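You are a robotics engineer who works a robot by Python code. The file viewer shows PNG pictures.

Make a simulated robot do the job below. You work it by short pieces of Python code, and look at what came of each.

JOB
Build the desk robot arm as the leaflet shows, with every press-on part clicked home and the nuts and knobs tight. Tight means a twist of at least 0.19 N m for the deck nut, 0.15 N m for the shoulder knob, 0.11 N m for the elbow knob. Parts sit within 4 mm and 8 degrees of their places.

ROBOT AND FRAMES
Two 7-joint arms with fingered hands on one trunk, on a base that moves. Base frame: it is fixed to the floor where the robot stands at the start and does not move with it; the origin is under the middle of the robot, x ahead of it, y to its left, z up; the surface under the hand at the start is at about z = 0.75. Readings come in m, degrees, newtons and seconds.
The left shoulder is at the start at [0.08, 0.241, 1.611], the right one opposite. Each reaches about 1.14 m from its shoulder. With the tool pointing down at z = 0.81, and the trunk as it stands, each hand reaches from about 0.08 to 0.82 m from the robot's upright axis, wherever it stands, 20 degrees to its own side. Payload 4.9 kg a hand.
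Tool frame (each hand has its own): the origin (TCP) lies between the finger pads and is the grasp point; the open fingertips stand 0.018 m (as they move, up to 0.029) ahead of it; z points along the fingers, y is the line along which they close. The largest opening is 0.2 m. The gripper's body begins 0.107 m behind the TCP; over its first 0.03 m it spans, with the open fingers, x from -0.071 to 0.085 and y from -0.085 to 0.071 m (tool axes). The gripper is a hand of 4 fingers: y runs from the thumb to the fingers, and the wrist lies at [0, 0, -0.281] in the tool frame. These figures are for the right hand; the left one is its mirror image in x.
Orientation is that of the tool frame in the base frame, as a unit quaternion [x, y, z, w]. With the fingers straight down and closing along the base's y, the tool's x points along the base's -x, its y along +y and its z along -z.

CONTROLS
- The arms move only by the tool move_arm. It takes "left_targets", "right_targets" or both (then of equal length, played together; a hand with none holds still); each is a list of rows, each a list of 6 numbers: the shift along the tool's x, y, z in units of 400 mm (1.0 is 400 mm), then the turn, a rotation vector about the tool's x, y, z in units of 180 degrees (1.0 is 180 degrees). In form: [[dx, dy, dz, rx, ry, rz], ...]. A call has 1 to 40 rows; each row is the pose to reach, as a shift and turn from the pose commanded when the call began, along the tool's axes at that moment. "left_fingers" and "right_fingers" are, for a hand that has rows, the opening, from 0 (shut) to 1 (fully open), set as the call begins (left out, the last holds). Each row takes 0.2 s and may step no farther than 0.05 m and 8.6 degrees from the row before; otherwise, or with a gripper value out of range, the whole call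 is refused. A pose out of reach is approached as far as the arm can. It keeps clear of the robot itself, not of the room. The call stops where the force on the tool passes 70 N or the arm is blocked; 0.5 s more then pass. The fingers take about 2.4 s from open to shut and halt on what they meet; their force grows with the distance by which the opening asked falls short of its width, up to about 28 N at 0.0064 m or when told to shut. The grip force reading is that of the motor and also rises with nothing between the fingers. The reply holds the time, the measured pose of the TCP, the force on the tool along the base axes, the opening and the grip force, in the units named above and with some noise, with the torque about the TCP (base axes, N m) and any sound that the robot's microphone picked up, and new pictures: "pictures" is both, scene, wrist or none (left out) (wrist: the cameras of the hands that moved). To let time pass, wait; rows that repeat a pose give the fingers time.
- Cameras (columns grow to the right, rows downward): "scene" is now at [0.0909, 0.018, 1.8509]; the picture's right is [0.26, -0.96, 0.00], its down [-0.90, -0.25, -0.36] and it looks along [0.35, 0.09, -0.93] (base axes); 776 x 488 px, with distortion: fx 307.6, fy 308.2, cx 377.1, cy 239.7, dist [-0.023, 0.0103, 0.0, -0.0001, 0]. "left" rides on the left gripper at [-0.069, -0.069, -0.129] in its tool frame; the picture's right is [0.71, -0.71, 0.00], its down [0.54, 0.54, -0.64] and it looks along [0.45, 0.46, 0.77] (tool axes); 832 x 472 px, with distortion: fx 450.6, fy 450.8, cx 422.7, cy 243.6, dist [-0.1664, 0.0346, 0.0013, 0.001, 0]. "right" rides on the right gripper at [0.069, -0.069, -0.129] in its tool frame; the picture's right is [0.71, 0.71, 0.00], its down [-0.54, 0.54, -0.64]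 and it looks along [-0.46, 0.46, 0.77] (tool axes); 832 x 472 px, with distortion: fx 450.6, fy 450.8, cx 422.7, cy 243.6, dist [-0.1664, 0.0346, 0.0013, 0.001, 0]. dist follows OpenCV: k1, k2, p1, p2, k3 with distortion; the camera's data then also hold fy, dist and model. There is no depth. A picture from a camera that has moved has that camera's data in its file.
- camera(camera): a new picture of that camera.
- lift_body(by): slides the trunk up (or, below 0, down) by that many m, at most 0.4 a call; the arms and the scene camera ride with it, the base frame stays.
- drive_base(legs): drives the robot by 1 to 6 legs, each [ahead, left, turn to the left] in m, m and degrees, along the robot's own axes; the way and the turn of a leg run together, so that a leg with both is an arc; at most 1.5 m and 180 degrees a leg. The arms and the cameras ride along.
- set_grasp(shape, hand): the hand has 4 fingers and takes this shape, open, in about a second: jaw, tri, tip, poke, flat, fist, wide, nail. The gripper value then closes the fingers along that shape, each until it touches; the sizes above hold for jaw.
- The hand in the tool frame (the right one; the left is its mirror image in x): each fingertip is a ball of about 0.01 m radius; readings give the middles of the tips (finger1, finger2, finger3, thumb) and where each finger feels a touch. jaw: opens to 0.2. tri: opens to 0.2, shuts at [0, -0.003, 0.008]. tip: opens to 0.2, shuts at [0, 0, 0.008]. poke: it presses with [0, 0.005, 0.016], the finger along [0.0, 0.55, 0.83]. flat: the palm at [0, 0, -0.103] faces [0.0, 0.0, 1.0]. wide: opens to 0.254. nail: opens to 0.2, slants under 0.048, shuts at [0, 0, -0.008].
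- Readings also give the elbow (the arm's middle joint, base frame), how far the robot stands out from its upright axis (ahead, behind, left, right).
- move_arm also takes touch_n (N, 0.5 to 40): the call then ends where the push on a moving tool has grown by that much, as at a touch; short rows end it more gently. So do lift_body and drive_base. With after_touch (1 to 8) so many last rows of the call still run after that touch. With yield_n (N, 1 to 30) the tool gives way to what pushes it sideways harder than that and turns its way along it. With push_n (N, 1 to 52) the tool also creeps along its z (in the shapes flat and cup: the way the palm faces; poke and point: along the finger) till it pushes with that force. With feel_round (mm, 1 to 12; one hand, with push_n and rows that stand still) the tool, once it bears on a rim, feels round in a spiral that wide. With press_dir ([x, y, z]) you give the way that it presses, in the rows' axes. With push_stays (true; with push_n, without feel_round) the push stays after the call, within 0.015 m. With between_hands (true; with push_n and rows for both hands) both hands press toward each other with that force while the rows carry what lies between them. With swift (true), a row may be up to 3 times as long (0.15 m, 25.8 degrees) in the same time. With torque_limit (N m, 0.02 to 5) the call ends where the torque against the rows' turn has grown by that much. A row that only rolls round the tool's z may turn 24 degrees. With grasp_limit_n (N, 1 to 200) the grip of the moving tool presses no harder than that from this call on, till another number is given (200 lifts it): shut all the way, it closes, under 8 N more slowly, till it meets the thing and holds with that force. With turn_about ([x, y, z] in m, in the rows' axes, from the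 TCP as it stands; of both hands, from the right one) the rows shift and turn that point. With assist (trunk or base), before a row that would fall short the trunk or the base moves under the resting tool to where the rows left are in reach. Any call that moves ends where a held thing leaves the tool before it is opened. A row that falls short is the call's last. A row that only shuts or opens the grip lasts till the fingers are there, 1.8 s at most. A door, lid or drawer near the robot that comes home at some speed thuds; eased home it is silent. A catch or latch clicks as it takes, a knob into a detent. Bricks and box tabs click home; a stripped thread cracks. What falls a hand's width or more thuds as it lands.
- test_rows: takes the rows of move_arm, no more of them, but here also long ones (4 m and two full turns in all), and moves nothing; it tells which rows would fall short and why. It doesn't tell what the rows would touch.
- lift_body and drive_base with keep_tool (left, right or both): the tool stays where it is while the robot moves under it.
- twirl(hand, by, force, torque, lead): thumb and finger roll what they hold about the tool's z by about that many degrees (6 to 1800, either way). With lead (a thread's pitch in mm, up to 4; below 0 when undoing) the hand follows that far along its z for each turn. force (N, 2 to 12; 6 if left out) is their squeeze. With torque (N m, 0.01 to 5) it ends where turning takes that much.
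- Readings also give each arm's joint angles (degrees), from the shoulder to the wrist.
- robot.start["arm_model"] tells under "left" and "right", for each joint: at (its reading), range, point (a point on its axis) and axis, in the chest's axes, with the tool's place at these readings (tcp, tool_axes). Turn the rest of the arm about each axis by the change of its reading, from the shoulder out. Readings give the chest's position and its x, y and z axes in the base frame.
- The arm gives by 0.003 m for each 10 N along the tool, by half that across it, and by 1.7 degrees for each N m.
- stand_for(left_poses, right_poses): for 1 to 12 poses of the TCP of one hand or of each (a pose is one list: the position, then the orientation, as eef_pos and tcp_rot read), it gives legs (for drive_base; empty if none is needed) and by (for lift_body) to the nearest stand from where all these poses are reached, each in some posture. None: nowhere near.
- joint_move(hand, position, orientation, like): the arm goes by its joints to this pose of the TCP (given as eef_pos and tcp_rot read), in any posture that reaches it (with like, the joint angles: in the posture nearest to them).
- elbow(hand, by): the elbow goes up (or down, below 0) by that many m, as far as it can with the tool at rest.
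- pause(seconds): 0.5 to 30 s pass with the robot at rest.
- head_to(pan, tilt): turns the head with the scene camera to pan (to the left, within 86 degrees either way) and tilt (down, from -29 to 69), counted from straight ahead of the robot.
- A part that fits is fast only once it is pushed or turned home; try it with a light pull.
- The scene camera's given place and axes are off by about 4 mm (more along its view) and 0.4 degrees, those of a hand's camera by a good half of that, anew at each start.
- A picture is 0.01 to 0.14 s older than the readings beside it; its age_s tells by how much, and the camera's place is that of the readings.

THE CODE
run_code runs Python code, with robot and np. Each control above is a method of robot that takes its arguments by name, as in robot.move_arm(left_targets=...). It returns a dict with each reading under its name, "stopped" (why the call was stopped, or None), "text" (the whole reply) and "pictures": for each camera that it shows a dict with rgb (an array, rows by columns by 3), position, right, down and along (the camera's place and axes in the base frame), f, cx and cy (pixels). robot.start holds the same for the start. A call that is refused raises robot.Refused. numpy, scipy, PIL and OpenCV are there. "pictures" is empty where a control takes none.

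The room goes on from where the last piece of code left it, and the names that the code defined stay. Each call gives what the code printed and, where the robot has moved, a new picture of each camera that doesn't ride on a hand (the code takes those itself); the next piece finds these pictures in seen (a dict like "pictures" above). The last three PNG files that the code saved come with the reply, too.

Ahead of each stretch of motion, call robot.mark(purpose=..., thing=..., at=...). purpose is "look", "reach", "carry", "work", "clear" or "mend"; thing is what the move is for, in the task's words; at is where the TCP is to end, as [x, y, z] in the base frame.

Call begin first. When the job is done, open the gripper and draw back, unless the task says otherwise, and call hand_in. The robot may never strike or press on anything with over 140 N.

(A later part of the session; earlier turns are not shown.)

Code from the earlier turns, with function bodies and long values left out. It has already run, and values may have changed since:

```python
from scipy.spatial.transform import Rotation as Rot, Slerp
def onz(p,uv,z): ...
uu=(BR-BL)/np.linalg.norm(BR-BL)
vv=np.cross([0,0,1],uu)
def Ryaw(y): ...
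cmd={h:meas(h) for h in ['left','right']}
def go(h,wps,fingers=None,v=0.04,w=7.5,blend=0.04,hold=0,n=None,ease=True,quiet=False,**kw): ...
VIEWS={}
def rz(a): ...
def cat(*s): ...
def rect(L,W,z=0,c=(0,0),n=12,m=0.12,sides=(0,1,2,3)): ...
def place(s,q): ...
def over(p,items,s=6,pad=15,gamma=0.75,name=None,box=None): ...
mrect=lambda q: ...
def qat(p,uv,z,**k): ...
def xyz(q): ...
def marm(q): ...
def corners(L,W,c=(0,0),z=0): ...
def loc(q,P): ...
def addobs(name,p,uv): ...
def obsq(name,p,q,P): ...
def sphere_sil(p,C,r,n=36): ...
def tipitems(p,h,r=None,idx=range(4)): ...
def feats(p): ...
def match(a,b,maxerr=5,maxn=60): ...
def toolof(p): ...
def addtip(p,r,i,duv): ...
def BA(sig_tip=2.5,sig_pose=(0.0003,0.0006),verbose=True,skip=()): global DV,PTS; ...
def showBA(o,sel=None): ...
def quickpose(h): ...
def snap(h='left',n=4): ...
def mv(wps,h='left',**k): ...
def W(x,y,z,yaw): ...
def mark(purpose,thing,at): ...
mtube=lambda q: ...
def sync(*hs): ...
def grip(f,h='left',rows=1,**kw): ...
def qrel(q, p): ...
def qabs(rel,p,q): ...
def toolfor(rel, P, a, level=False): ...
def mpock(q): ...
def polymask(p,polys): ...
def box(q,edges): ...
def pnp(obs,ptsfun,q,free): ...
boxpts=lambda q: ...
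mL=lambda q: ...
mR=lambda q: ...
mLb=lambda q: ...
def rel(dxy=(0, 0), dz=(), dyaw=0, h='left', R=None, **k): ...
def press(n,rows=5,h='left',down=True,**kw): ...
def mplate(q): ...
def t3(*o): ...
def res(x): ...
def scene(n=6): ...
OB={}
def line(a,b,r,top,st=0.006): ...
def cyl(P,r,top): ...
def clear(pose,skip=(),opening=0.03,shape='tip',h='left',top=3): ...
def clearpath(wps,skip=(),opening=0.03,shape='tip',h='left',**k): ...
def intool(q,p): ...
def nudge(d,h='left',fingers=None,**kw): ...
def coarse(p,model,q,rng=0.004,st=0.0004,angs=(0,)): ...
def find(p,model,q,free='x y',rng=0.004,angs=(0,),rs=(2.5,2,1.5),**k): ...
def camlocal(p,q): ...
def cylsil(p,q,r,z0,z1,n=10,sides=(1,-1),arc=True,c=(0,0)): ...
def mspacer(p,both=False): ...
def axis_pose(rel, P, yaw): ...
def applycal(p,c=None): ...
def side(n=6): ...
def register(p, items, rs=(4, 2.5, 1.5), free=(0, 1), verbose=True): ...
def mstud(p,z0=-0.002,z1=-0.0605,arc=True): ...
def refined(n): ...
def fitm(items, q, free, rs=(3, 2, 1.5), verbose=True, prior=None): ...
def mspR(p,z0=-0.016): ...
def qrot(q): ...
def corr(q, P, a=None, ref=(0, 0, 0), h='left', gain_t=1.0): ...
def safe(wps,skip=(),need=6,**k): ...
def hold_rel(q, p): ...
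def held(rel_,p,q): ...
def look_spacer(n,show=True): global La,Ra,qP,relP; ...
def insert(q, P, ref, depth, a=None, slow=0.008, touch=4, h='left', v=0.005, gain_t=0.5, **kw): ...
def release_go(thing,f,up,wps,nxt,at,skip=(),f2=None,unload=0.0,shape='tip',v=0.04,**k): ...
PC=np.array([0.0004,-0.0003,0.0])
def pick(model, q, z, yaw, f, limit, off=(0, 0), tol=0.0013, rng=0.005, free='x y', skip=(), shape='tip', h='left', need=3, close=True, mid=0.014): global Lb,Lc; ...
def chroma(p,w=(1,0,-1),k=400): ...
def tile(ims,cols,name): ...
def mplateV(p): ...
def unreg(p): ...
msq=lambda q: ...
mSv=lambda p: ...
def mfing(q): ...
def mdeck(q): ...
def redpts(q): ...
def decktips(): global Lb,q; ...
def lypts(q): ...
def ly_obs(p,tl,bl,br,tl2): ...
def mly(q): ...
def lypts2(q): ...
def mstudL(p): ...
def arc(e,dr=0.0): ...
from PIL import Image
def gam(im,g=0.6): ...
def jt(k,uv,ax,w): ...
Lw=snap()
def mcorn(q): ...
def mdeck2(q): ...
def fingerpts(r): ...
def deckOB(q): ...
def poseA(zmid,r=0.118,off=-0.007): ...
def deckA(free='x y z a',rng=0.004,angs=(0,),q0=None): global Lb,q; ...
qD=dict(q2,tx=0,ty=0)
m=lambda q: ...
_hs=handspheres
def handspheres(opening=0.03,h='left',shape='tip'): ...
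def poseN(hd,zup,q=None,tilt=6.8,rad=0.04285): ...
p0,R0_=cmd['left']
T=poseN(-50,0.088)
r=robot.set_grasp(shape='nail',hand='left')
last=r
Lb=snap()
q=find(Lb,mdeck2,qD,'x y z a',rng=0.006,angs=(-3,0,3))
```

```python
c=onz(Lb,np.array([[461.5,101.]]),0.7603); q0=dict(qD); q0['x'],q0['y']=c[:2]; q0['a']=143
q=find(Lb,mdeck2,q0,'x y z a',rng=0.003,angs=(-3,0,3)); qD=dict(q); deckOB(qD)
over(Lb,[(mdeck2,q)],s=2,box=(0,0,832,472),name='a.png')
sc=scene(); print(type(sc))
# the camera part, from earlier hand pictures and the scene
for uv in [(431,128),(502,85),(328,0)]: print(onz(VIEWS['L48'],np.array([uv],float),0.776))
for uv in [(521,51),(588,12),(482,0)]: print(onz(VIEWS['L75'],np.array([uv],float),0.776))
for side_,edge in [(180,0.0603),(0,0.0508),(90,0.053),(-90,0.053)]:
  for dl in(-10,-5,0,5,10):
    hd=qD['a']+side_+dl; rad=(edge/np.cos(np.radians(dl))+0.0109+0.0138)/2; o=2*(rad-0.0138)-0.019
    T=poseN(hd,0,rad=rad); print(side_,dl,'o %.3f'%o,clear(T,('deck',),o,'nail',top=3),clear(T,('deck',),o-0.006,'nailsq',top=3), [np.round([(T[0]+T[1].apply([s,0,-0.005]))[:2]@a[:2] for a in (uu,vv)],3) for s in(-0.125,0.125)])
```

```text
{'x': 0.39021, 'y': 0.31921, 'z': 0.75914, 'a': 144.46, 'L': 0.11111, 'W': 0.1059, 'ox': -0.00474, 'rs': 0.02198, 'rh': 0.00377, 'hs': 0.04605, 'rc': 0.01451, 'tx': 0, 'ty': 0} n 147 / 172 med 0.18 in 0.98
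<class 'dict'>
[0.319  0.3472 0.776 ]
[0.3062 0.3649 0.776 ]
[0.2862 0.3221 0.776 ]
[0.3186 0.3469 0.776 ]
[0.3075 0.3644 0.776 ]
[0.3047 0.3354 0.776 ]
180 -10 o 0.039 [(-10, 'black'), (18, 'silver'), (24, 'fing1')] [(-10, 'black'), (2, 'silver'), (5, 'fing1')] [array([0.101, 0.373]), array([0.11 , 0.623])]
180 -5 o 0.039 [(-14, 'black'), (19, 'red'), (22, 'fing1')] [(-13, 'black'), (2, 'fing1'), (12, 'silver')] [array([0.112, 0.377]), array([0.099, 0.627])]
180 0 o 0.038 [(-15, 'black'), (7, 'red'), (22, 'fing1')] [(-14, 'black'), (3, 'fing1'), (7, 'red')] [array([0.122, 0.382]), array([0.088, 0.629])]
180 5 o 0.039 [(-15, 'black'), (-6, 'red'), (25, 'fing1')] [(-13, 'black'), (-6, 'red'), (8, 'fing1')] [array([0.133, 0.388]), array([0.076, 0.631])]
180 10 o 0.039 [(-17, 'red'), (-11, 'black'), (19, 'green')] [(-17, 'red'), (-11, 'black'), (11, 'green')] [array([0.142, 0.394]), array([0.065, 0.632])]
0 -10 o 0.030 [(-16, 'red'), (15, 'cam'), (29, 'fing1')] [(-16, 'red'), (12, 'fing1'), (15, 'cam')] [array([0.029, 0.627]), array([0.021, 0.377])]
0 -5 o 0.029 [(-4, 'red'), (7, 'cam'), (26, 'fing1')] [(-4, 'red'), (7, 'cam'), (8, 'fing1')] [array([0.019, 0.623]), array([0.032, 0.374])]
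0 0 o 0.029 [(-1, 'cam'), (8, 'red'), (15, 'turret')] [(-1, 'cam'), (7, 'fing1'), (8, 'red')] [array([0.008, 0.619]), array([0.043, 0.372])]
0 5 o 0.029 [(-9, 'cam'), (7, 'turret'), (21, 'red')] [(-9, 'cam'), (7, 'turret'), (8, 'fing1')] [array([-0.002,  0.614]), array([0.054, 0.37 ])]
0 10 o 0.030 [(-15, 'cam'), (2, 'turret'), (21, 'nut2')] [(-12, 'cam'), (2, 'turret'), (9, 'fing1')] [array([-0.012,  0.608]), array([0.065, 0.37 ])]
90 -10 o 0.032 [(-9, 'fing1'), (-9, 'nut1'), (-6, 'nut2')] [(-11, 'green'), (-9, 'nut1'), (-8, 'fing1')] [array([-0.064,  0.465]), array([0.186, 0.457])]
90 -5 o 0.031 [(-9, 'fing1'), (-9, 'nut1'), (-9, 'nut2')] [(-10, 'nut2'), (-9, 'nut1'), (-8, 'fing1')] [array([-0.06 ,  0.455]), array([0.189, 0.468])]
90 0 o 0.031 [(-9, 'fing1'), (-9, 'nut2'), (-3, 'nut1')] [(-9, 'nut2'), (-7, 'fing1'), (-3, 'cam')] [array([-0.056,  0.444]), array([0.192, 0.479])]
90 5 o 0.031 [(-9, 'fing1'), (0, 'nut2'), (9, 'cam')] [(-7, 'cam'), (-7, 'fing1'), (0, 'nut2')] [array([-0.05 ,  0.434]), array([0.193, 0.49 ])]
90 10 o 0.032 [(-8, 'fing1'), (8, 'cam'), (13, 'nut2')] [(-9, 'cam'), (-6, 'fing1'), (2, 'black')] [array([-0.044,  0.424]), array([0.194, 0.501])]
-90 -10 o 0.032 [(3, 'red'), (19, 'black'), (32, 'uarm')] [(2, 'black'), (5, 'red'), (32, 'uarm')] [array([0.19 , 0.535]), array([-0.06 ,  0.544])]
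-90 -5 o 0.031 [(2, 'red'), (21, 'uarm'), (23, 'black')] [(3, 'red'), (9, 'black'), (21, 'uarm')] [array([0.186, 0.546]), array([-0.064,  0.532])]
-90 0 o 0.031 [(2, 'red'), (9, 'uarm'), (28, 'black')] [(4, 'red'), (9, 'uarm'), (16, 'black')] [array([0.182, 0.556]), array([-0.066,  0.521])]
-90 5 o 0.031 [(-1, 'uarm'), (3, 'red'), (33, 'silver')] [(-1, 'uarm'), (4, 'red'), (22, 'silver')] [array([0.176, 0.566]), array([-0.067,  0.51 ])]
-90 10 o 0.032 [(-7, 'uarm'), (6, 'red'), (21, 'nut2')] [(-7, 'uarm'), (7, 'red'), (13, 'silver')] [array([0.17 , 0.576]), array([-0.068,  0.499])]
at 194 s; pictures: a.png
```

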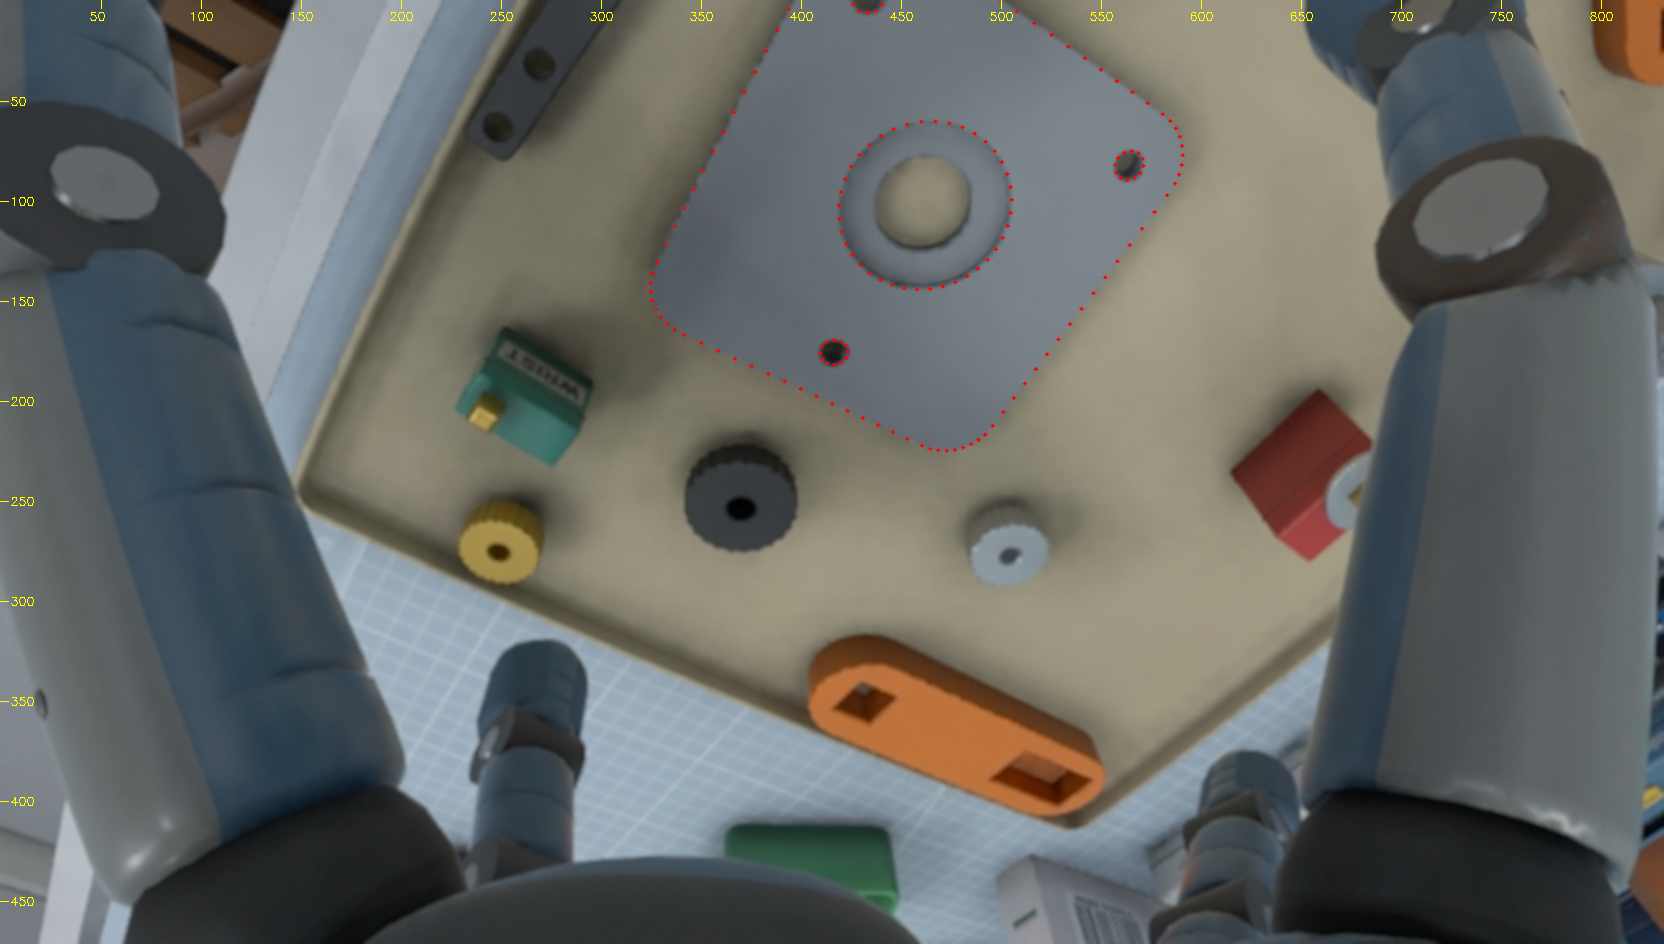

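```python
a_=np.array([0.319,0.347]); e1=np.array([0.2862,0.3221])-a_; e1/=np.linalg.norm(e1); e2=np.array([-0.0122,0.0176]); e2/=np.linalg.norm(e2)
OB['cam']=np.array([[*(a_+e1*s+e2*w),0.004,0.776] for s in np.linspace(0.004,0.048,9) for w in (0.004,0.011,0.018)])
qD['z']=0.7605
def gap(q,names):
    P=place(cat(rect(q['L'],q['W'],c=(q['ox'],0),n=30,m=0.12),mcorn(q)),q)[0]
    return min((np.linalg.norm(P[:,None,:2]-OB[n][None,:,:2],axis=2)-OB[n][None,:,2]).min() for n in names)*1000
res=[]
for dx in np.arange(-0.024,0.001,0.004):
  for dy in np.arange(-0.012,0.021,0.004):
    for da in (0,-5,-10):
        qq=dict(qD,x=qD['x']+dx,y=qD['y']+dy,a=qD['a']+da); g=gap(qq,['cam','fing1'])
        for dl in(-6,-3,0):
            T=poseN(qq['a']+180+dl,0,qq); c=min(clear(T,('deck',),0.039,'nail')[0][0],clear(T,('deck',),0.033,'nailsq')[0][0]+3)
            vf=(T[0]+T[1].apply([-0.125,0,-0.005]))[:2]@vv[:2]
            res.append((min(c,g+2,(0.389-0.008-vf)*1000+3),c,round(g),round(vf,3),round(dx,3),round(dy,3),da,dl))
for r_ in sorted(res)[::-1][:14]: print(r_)
print([r_ for r_ in sorted(res)[::-1] if r_[6]==0][:4]); print([r_ for r_ in sorted(res)[::-1] if r_[6]==-5][:4])
```

```text
(8, 8, 6, np.float64(0.355), np.float64(-0.024), np.float64(-0.004), -5, -3)
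(7, 7, 12, np.float64(0.355), np.float64(-0.02), np.float64(-0.008), -5, -3)
(7, 7, 9, np.float64(0.352), np.float64(-0.024), np.float64(-0.012), -5, 0)
(7, 7, 7, np.float64(0.359), np.float64(-0.02), np.float64(0.0), -5, -6)
(6, 6, 10, np.float64(0.354), np.float64(-0.02), np.float64(-0.012), 0, -6)
(6, 6, 9, np.float64(0.354), np.float64(-0.024), np.float64(-0.008), 0, -6)
(6, 6, 8, np.float64(0.357), np.float64(-0.02), np.float64(-0.004), -10, 0)
(6, 6, 8, np.float64(0.351), np.float64(-0.024), np.float64(-0.012), 0, -6)
(6, 6, 5, np.float64(0.36), np.float64(-0.02), np.float64(0.0), -10, 0)
(np.float64(5.845037655579359), 6, 4, np.float64(0.358), np.float64(-0.024), np.float64(0.0), -5, -3)
(5, 5, 15, np.float64(0.355), np.float64(-0.016), np.float64(-0.012), -5, -3)
(5, 5, 13, np.float64(0.359), np.float64(-0.016), np.float64(-0.004), -5, -6)
(5, 5, 12, np.float64(0.352), np.float64(-0.02), np.float64(-0.012), -5, -3)
(5, 5, 11, np.float64(0.359), np.float64(-0.016), np.float64(-0.004), -10, 0)
[(6, 6, 10, np.float64(0.354), np.float64(-0.02), np.float64(-0.012), 0, -6), (6, 6, 9, np.float64(0.354), np.float64(-0.024), np.float64(-0.008), 0, -6), (6, 6, 8, np.float64(0.351), np.float64(-0.024), np.float64(-0.012), 0, -6), (4, 4, 8, np.float64(0.354), np.float64(-0.024), np.float64(-0.012), 0, -3)]
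[(8, 8, 6, np.float64(0.355), np.float64(-0.024), np.float64(-0.004), -5, -3), (7, 7, 12, np.float64(0.355), np.float64(-0.02), np.float64(-0.008), -5, -3), (7, 7, 9, np.float64(0.352), np.float64(-0.024), np.float64(-0.012), -5, 0), (7, 7, 7, np.float64(0.359), np.float64(-0.02), np.float64(0.0), -5, -6)]
at 194 s; pictures: none, as the robot has not moved
```

```python
def poseNail(P,hd,tilt=6.8,o=0.039):
    d=np.array([np.cos(np.radians(hd)),np.sin(np.radians(hd)),0]); R=Rot.from_rotvec(np.cross([0,0,1],d)*np.radians(tilt))*Ryaw(hd-90)
    return (np.array(P)-R.apply(PC+[0,o/2+0.0095-0.0056,-0.0083+0.0099]),R)
Pn=np.array([0.430,0.3185,0.7605]); Tn=poseNail(Pn,-58); Te=poseNail(Pn+[-0.022,-0.006,0],-58)
print(Tn[0],clear(Tn,('deck',),0.039,'nail'),clear(Te,('deck',),0.039,'nail'))
sync('left'); T1=poseNail(Pn+[0,0,0.06],-58); T2=poseNail(Pn+[0,0,0.006],-58)
print(clearpath([T1,T2],opening=0.1,shape='tip'),clear(T1,(),0.2,'tip'))
mark('reach','deck',Tn[0])
r=go('left',[T1,T2],fingers=0.195,n=11,hold=1); print(r['left_fingertips'])
Lb=snap(); q=find(Lb,mdeck2,qD,'x y z a'); t,R=toolof(Lb); nl=t+R.apply(np.array(r['left_fingertips'][1])+PC+[0,-0.0056,0.0099]); print('nail',nl,'over deck mm',(nl[2]-q['z'])*1000)
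over(Lb,[(mdeck2,q)],s=2,box=(0,0,832,472),name='a.png')
```

```text
[0.4176 0.3376 0.7648] [(5, 'fing1'), (8, 'black'), (26, 'red')] [(14, 'red'), (19, 'black'), (21, 'fing1')]
[(-9, 'black'), (-6, 'deck'), (-1, 'fing1'), (21, 'red')] [(25, 'black'), (40, 'red'), (41, 'green')]
t 196.9 stopped: None
left [0.4171 0.3382 0.7697] yaw -148.14 z [-0.0573  0.0917 -0.9941] F [0.1, 0.1, -0.9] M [-0.04, 0.01, -0.01] open 0.0402 grip 25.8
  > left joints allow a turn about the tool's z of: [150.0, -260.0]
[[-0.1424, 0.0004, -0.0096], [-0.0002, 0.0267, -0.0047], [0.1432, 0.0003, -0.0098], [-0.0006, -0.0284, -0.005]]
L86 [0.4175 0.3381 0.7714] yaw -148.09 z [-0.0577  0.0936]
{'x': 0.39242, 'y': 0.32223, 'z': 0.75983, 'a': 146.17, 'L': 0.11111, 'W': 0.1059, 'ox': -0.00474, 'rs': 0.02198, 'rh': 0.00377, 'hs': 0.04605, 'rc': 0.01451, 'tx': 0, 'ty': 0} n 32 / 172 med 0.34 in 0.78
nail [0.4283 0.3211 0.764 ] over deck mm 4.127687936729352
at 197 s; pictures: scene, a.png
```

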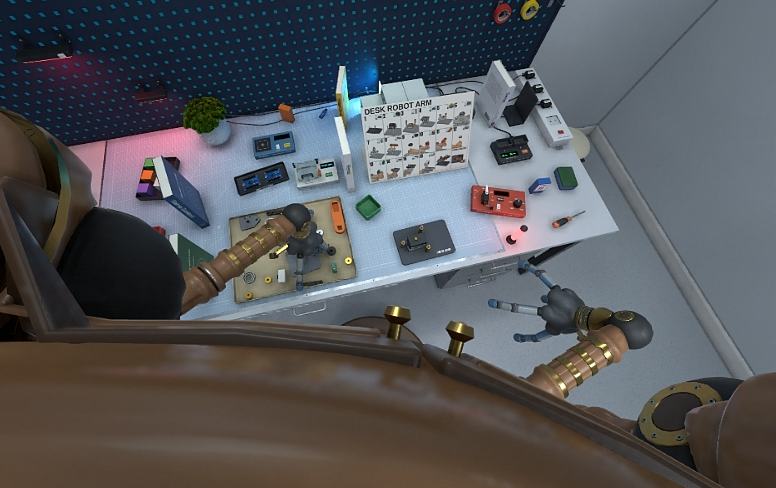

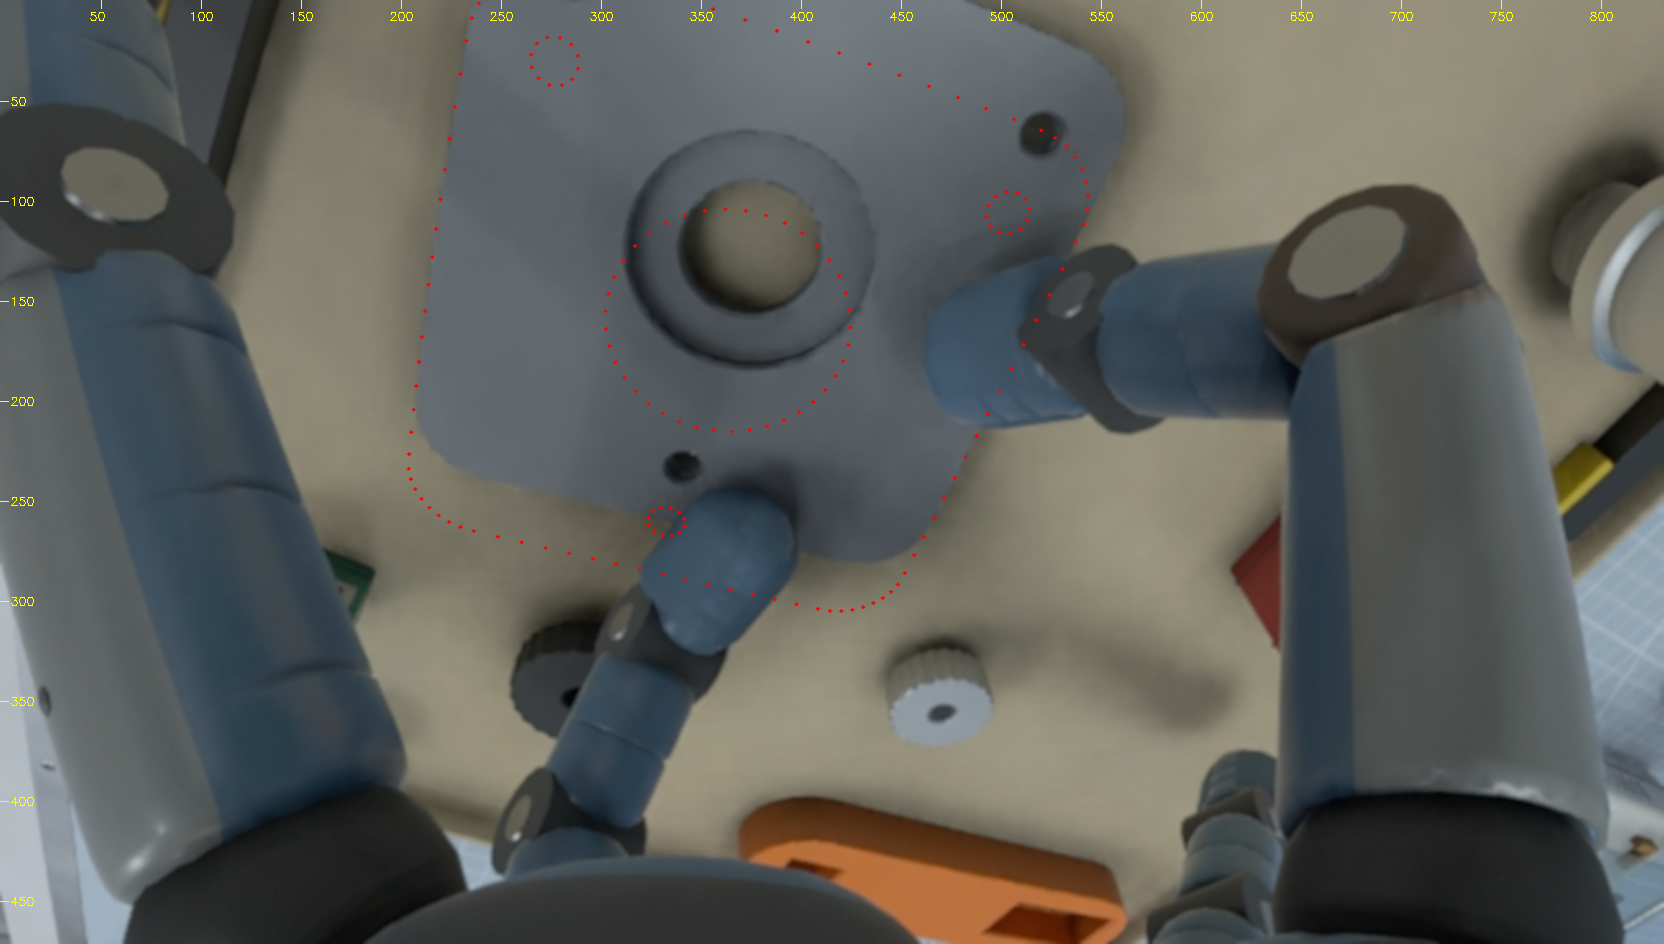

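```python
Lb=snap()
c=onz(Lb,np.array([[375,123.]]),0.7603); q0=dict(qD); q0['x'],q0['y']=c[:2]; q0['a']=145
q=find(Lb,mdeck2,q0,'x y z a',rng=0.003,angs=(-6,-3,0,3,6)); qD=dict(q); deckOB(qD)
over(Lb,[(mdeck2,q)],s=2,box=(0,0,832,472),name='a.png')
print(onz(Lb,np.array([[470,355.]]),0.766),onz(Lb,np.array([[288,348.]]),0.766), gap(qD,['cam']),gap(qD,['fing1']))
print(robot.camera(camera='left')['text'][:600])
res=[]
for dx in np.arange(-0.02,0.001,0.004):
  for dy in np.arange(-0.02,0.005,0.004):
    for da in (0,-5,-10):
        qq=dict(qD,x=qD['x']+dx,y=qD['y']+dy,a=qD['a']+da); g=gap(qq,['cam','fing1'])
        for dl in(-9,-6,-3,0):
            T=poseN(qq['a']+180+dl,0,qq); c=min(clear(T,('deck',),0.039,'nail')[0][0],clear(T,('deck',),0.033,'nailsq')[0][0]+3)
            vf=(T[0]+T[1].apply([-0.125,0,-0.005]))[:2]@vv[:2]
            res.append([float(x) for x in (min(c,g+2,(0.389-0.008-vf)*1000+3),c,round(g),round(vf,3),round(dx,3),round(dy,3),da,dl)])
for r_ in sorted(res)[::-1][:10]: print(r_)
print([r_ for r_ in res if r_[4]==0 and r_[5]==0 and r_[6]==0])
```

```text
L87 [0.4175 0.3381 0.7714] yaw -148.09 z [-0.0577  0.0936]
{'x': 0.38074, 'y': 0.32999, 'z': 0.75949, 'a': 146.34, 'L': 0.11111, 'W': 0.1059, 'ox': -0.00474, 'rs': 0.02198, 'rh': 0.00377, 'hs': 0.04605, 'rc': 0.01451, 'tx': 0, 'ty': 0} n 120 / 172 med 0.24 in 0.89
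[0.5001 0.3414 0.766 ] [0.4687 0.2606 0.766 ] 11.08834923814709 34.14079222366352
taken
[7.552597257533739, 8.0, 6.0, 0.351, -0.02, -0.02, 0.0, -6.0]
[7.0, 7.0, 11.0, 0.354, -0.012, -0.02, 0.0, -9.0]
[7.0, 7.0, 7.0, 0.354, -0.016, -0.016, 0.0, -9.0]
[6.0, 6.0, 15.0, 0.355, -0.008, -0.02, -5.0, -6.0]
[6.0, 6.0, 14.0, 0.356, -0.008, -0.02, -10.0, 0.0]
[6.0, 6.0, 10.0, 0.359, -0.008, -0.012, -5.0, -9.0]
[6.0, 6.0, 10.0, 0.355, -0.012, -0.016, -5.0, -6.0]
[6.0, 6.0, 9.0, 0.36, -0.008, -0.012, -10.0, -3.0]
[6.0, 6.0, 9.0, 0.356, -0.012, -0.016, -10.0, 0.0]
[6.0, 6.0, 9.0, 0.352, -0.016, -0.02, -5.0, -3.0]
[[-10.0, -10.0, 11.0, 0.377, 0.0, 0.0, 0.0, -9.0], [-12.0, -12.0, 11.0, 0.379, 0.0, 0.0, 0.0, -6.0], [-13.0, -13.0, 11.0, 0.382, 0.0, 0.0, 0.0, -3.0], [-12.0, -12.0, 11.0, 0.385, 0.0, 0.0, 0.0, 0.0]]
at 197 s; pictures: a.png
```

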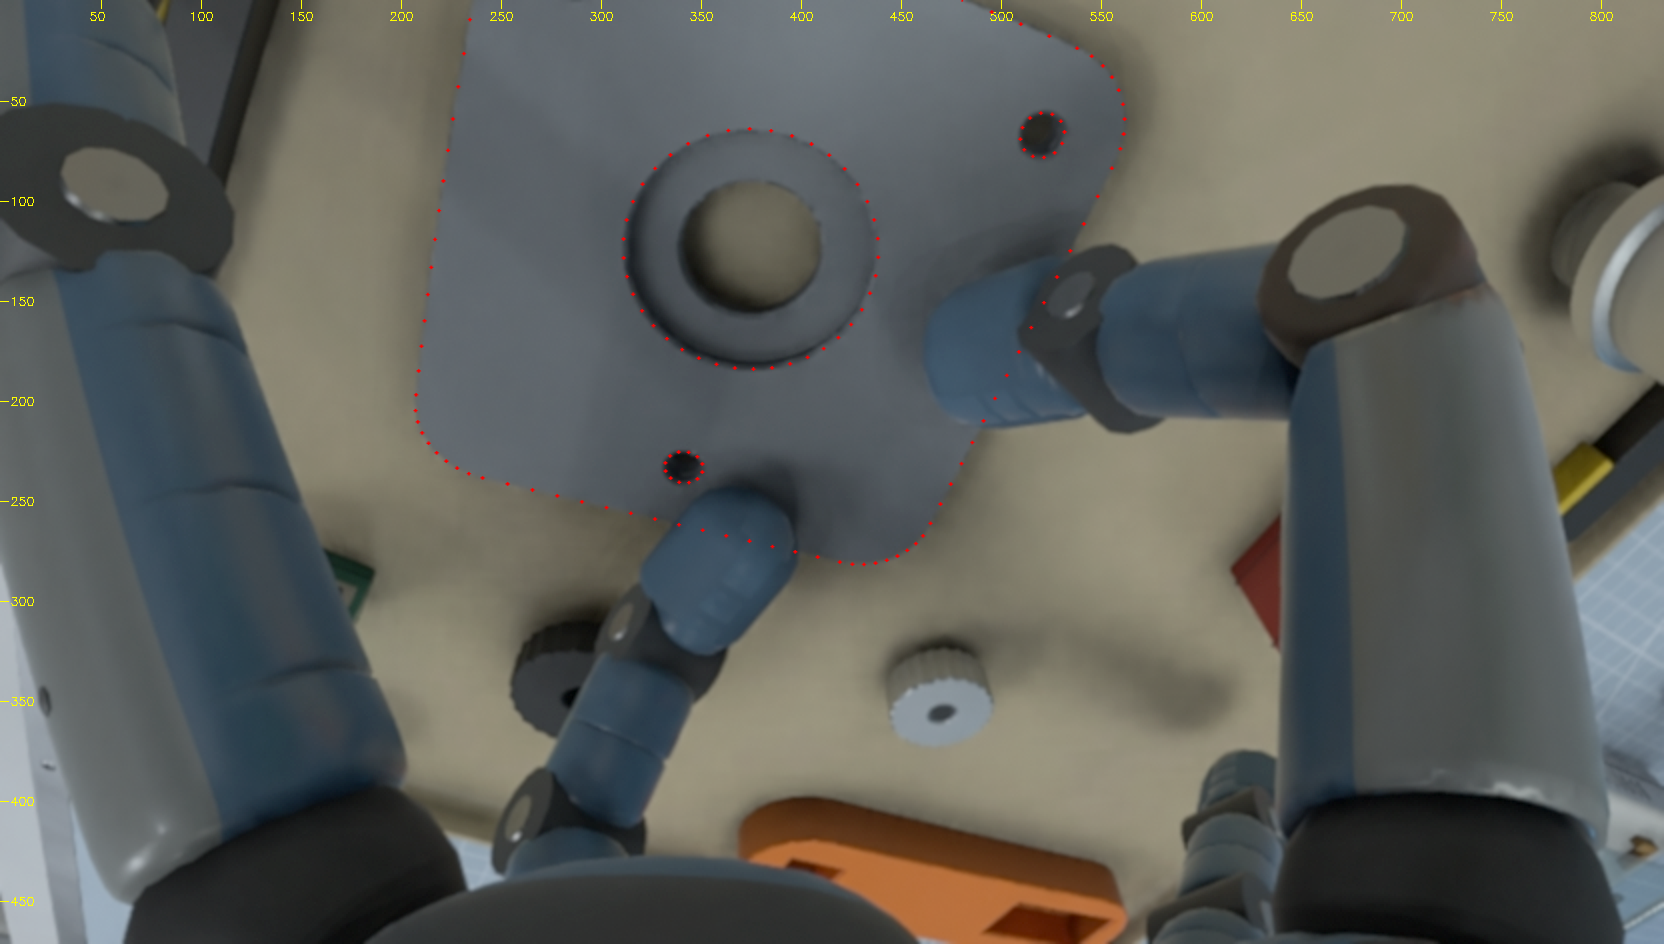

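```python
mark('work','deck',poseNail([0.406,0.306,0.7605],-56)[0])
Ta=poseNail([0.416,0.323,qD['z']+0.0025],-56); Te=poseNail([0.406,0.306,0.7605],-56)
print(clear(Ta,('deck',),0.039,'nail'),clear(Te,('deck',),0.039,'nail'))
r=mv([Ta],fingers=0.215,n=3); print(r['left_fingertips'])
r=press(3,rows=4); print(r['left_fingertips'])
Lb=snap(); q=find(Lb,mdeck2,qD,'x y z a'); t,R=toolof(Lb); nl=t+R.apply(np.array(r['left_fingertips'][1])+PC+[0,-0.0056,0.0099]); print('nail',nl,'over deck mm',(nl[2]-q['z'])*1000)
over(Lb,[(mdeck2,q)],s=2,box=(0,0,832,472),name='a.png')
```

```text
[(9, 'red'), (14, 'fing1'), (18, 'black')] [(14, 'red'), (19, 'black'), (24, 'fing1')]
t 198.0 stopped: None
left [0.4026 0.3409 0.7645] yaw -146.11 z [-0.0639  0.0933 -0.9936] F [-0.7, 0.6, 2.3] M [0.0, -0.06, 0.02] open 0.0424 grip 0.0
  > left_touch: [-, [0.0015, 0.0303, 0.001], -, -]
  > left joints allow a turn about the tool's z of: [150.0, -260.0]
[[-0.1453, 0.0003, -0.0126], [0.0004, 0.0302, -0.0089], [0.1462, -0.0002, -0.0129], [-0.0006, -0.0311, -0.0071]]
t 199.2 stopped: None
left [0.4009 0.3409 0.7662] yaw -146.11 z [-0.0639  0.0933 -0.9936] F [2.0, 0.7, 5.1] M [-0.12, -0.09, 0.06] open 0.0421 grip 0.0
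  > left_mean force: [0.63, 0.82, 3.58]
  > left_touch: [-, [-0.0001, 0.0326, 0.0012], -, -]
  > right_mean force: [-0.03, 0.0, 0.06]
  > left joints allow a turn about the tool's z of: [150.0, -260.0]
moved mm [ 0.308  -0.2162 -0.079 ]
[[-0.1453, 0.0003, -0.0126], [-0.0003, 0.0301, -0.0083], [0.1462, -0.0002, -0.0129], [-0.0006, -0.0311, -0.0071]]
L88 [0.4033 0.3402 0.7672] yaw -145.99 z [-0.0613  0.0946]
{'x': 0.38101, 'y': 0.32881, 'z': 0.76063, 'a': 146.56, 'L': 0.11111, 'W': 0.1059, 'ox': -0.00474, 'rs': 0.02198, 'rh': 0.00377, 'hs': 0.04605, 'rc': 0.01451, 'tx': 0, 'ty': 0} n 124 / 172 med 0.28 in 0.81
nail [0.4167 0.3205 0.7629] over deck mm 2.2245897466425246
at 199 s; pictures: scene, a.png
```

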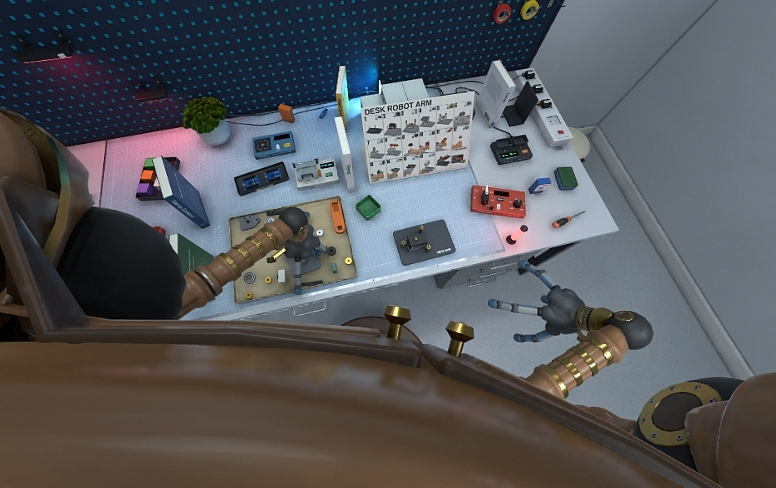

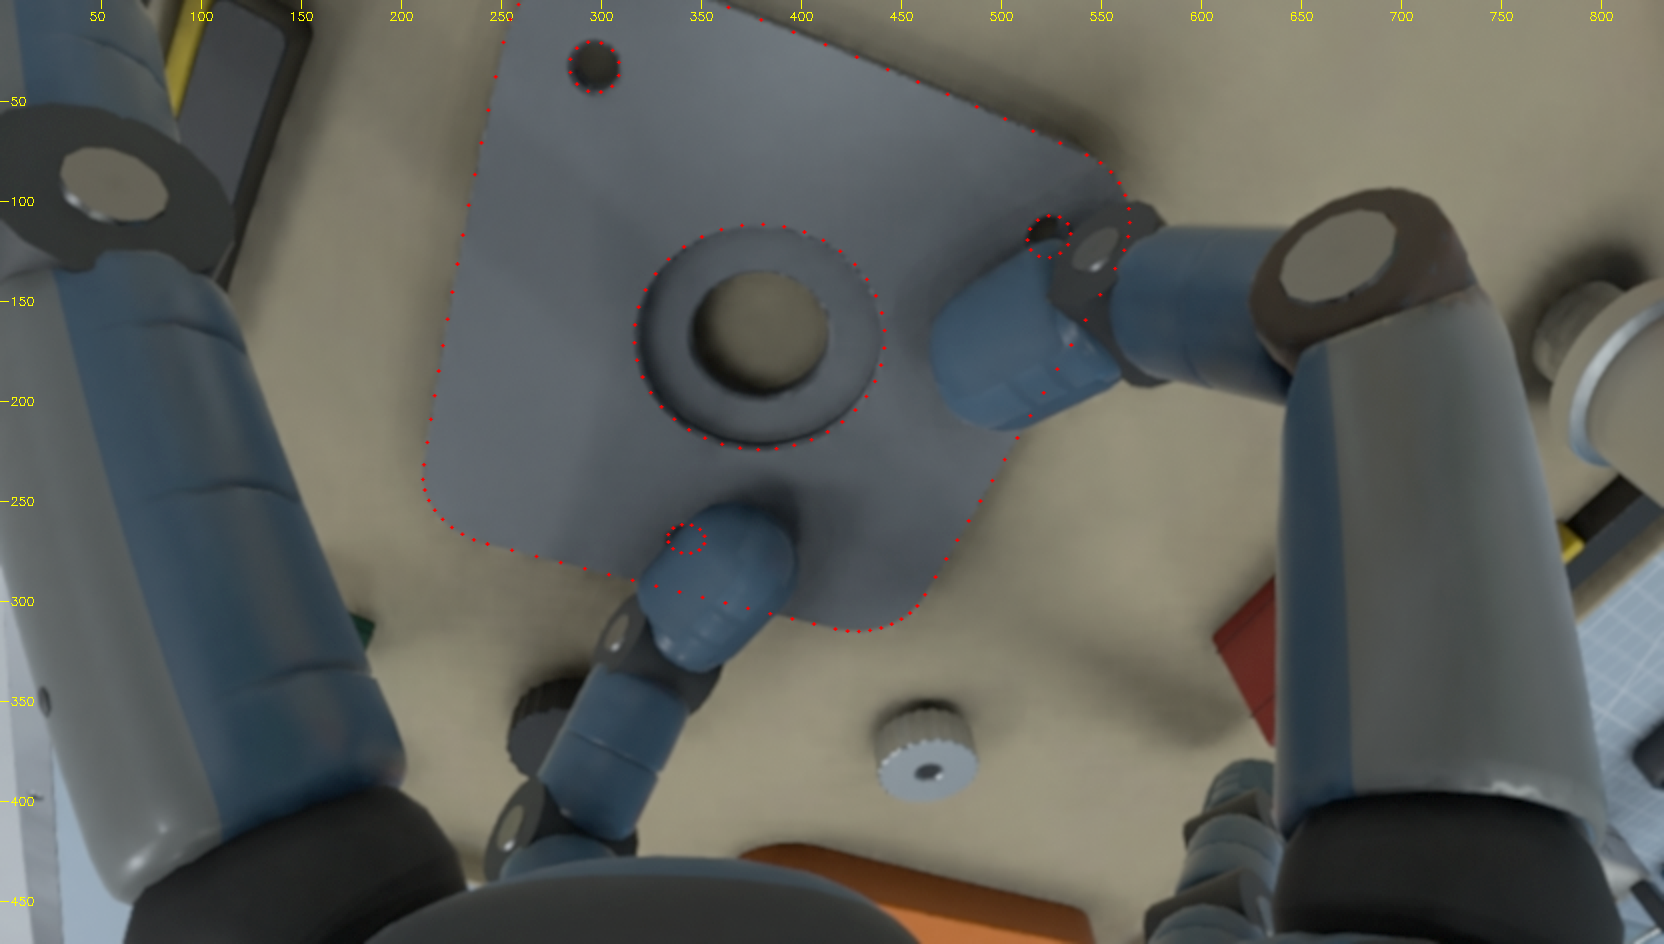

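```python
qD=dict(q)
p0,R0_=cmd['left']
r=rel((-0.012,-0.019),[0.0],n=5,push_n=3.5,press_dir=[float(x) for x in R0_.inv().apply([0,0,-1])]); print(r['left_fingertips'])
Lb=snap(); q0=dict(qD,x=qD['x']-0.006,y=qD['y']-0.009,a=qD['a']-10)
q=find(Lb,mdeck2,q0,'x y z a',rng=0.009,angs=(-6,-3,0,3,6,9))
over(Lb,[(mdeck2,q)],s=2,box=(0,0,832,472),name='a.png')
def lanes(q,dls=(-12,-9,-6,-3,0,3,6)):
    print('gap',gap(q,['cam']),gap(q,['fing1']))
    for dl in dls:
        T=poseN(q['a']+180+dl,0,q); print(dl,clear(T,('deck',),0.039,'nail'),clear(T,('deck',),0.033,'nailsq'),round((T[0]+T[1].apply([-0.125,0,-0.005]))[:2]@vv[:2],3))
lanes(q)
```

```text
t 200.6 stopped: None
left [0.3904 0.3212 0.7679] yaw -145.99 z [-0.0626  0.0957 -0.9934] F [0.9, 1.8, 5.3] M [-0.13, -0.07, 0.05] open 0.0426 grip 0.1
  > left_touch: [-, [-0.0004, 0.0331, 0.0022], -, -]
  > left joints allow a turn about the tool's z of: [150.0, -260.0]
[[-0.1453, 0.0003, -0.0126], [-0.0003, 0.0321, -0.0081], [0.1462, -0.0002, -0.0129], [-0.0009, -0.0324, -0.0078]]
L89 [0.3912 0.3225 0.7694] yaw -145.90 z [-0.064   0.0978]
{'x': 0.38069, 'y': 0.32943, 'z': 0.76202, 'a': 146.35, 'L': 0.11111, 'W': 0.1059, 'ox': -0.00474, 'rs': 0.02198, 'rh': 0.00377, 'hs': 0.04605, 'rc': 0.01451, 'tx': 0, 'ty': 0} n 125 / 172 med 0.27 in 0.83
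gap 11.34748562415325 33.647333164159484
-12 [(-6, 'black'), (18, 'red'), (24, 'green')] [(-4, 'black'), (5, 'fing1'), (14, 'silver')] 0.374
-9 [(-9, 'black'), (11, 'red'), (24, 'fing1')] [(-7, 'black'), (3, 'fing1'), (11, 'red')] 0.376
-6 [(-10, 'black'), (3, 'red'), (22, 'fing1')] [(-9, 'black'), (1, 'fing1'), (3, 'red')] 0.379
-3 [(-10, 'black'), (-4, 'red'), (20, 'fing1')] [(-10, 'black'), (-4, 'red'), (-2, 'fing1')] 0.382
0 [(-11, 'red'), (-10, 'black'), (19, 'fing1')] [(-11, 'red'), (-9, 'black'), (-4, 'fing1')] 0.385
3 [(-18, 'red'), (-9, 'black'), (18, 'fing1')] [(-18, 'red'), (-7, 'black'), (-4, 'fing1')] 0.388
6 [(-21, 'red'), (-6, 'black'), (19, 'fing1')] [(-21, 'red'), (-4, 'black'), (-1, 'fing1')] 0.392
at 201 s; pictures: scene, a.png
```

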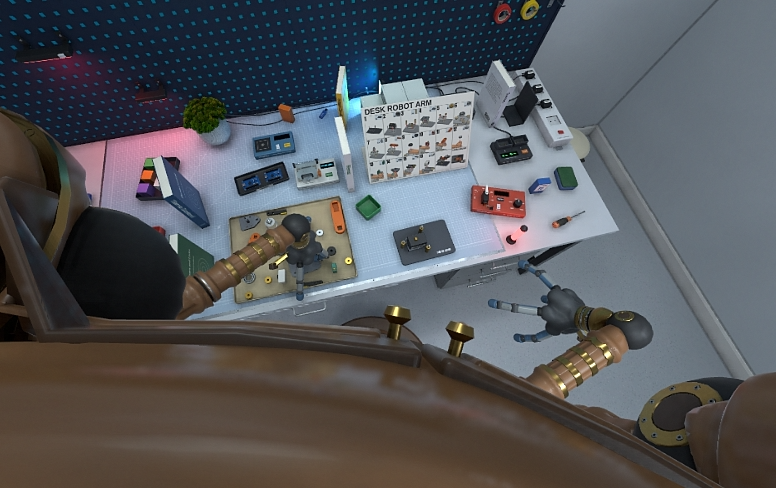

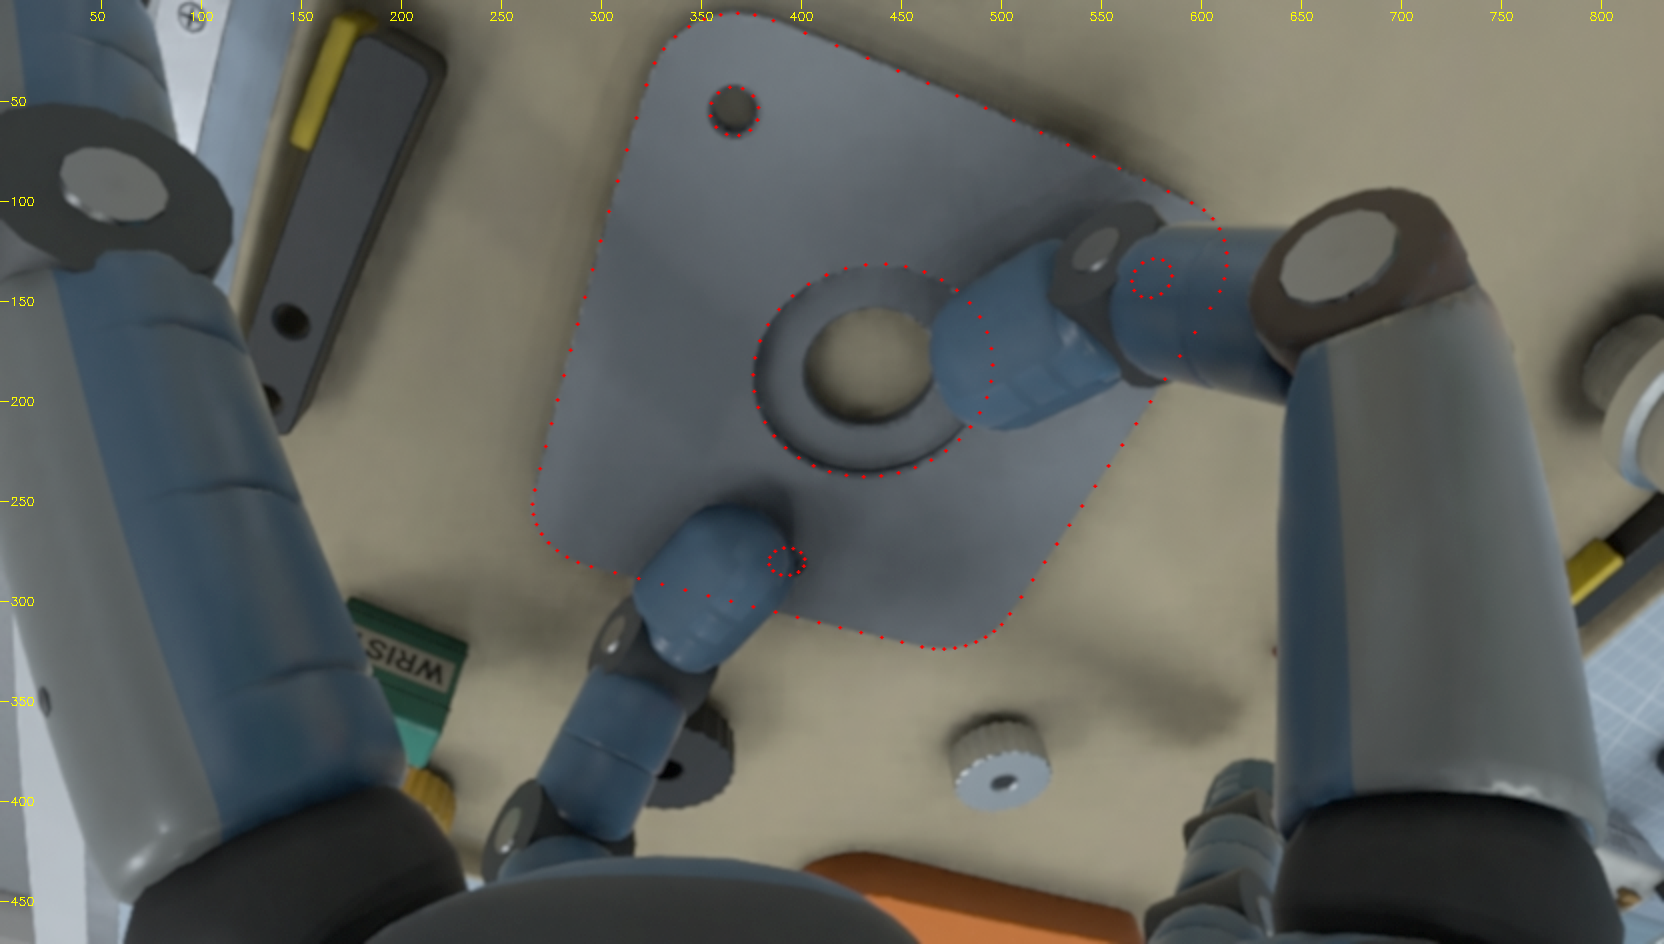

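```python
qD=dict(q); deckOB(qD)
mark('reach','deck',poseN(-42,0)[0])
Tu=poseN(-54.5,0.011,rad=0.044); Td=poseN(-54.5,0.0025,rad=0.044)
print(clear(Tu,('deck',),0.043,'nail'),clear(Td,('deck',),0.043,'nail'))
p0,R0_=cmd['left']
r=go('left',[(p0+[0,0,0.005],R0_),(Tu[0]+[0,0,0.0015],Tu[1]),(Td[0]+[0,0,0.0015],Td[1])],v=0.012,blend=0.003,hold=1); print(r['left_fingertips'])
def deckN(free='x y z a',q0=None,rng=0.004):
    global q,Lb
    Lb=snap(); q=find(Lb,mdeck2,q0 or qD,free,rng=rng); t,R=toolof(Lb)
    tips=t+R.apply(np.array(last['left_fingertips'])+PC)
    Rq=Rot.from_rotvec(np.radians([q['tx'],q['ty'],0])).as_matrix()@rz(q['a']); tl=(tips-xyz(q))@Rq*1000
    print('outer',np.round(tl[1],1),'inner',np.round(tl[3],1),'r %.1f'%np.hypot(*tl[3,:2]))
    over(Lb,[(mdeck2,q)],s=2,box=(0,0,832,472),name='a.png')
deckN()
```

```text
[(10, 'green'), (11, 'black'), (20, 'silver')] [(7, 'green'), (8, 'black'), (14, 'silver')]
t 202.5 stopped: None
left [0.4058 0.2923 0.7621] yaw -145.02 z [-0.0685  0.0977 -0.9929] F [1.6, -1.1, 10.4] M [-0.22, -0.07, 0.04] open 0.0435 grip 0.1
  > left_touch: [-, [-0.0065, 0.0214, -0.0033], -, -]
  > left joints allow a turn about the tool's z of: [160.0, -250.0]
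[[-0.1453, 0.0003, -0.0126], [-0.0005, 0.0275, -0.0112], [0.1462, -0.0002, -0.0129], [-0.0009, -0.0324, -0.0078]]
L90 [0.4062 0.2921 0.7625] yaw -145.03 z [-0.0691  0.0972]
{'x': 0.37994, 'y': 0.32931, 'z': 0.76078, 'a': 145.96, 'L': 0.11111, 'W': 0.1059, 'ox': -0.00474, 'rs': 0.02198, 'rh': 0.00377, 'hs': 0.04605, 'rc': 0.01451, 'tx': 0, 'ty': 0} n 109 / 172 med 0.29 in 0.85
outer [-69.1  26.4   9.6] inner [-13.    5.3  13.4] r 14.1
at 202 s; pictures: scene, a.png
```

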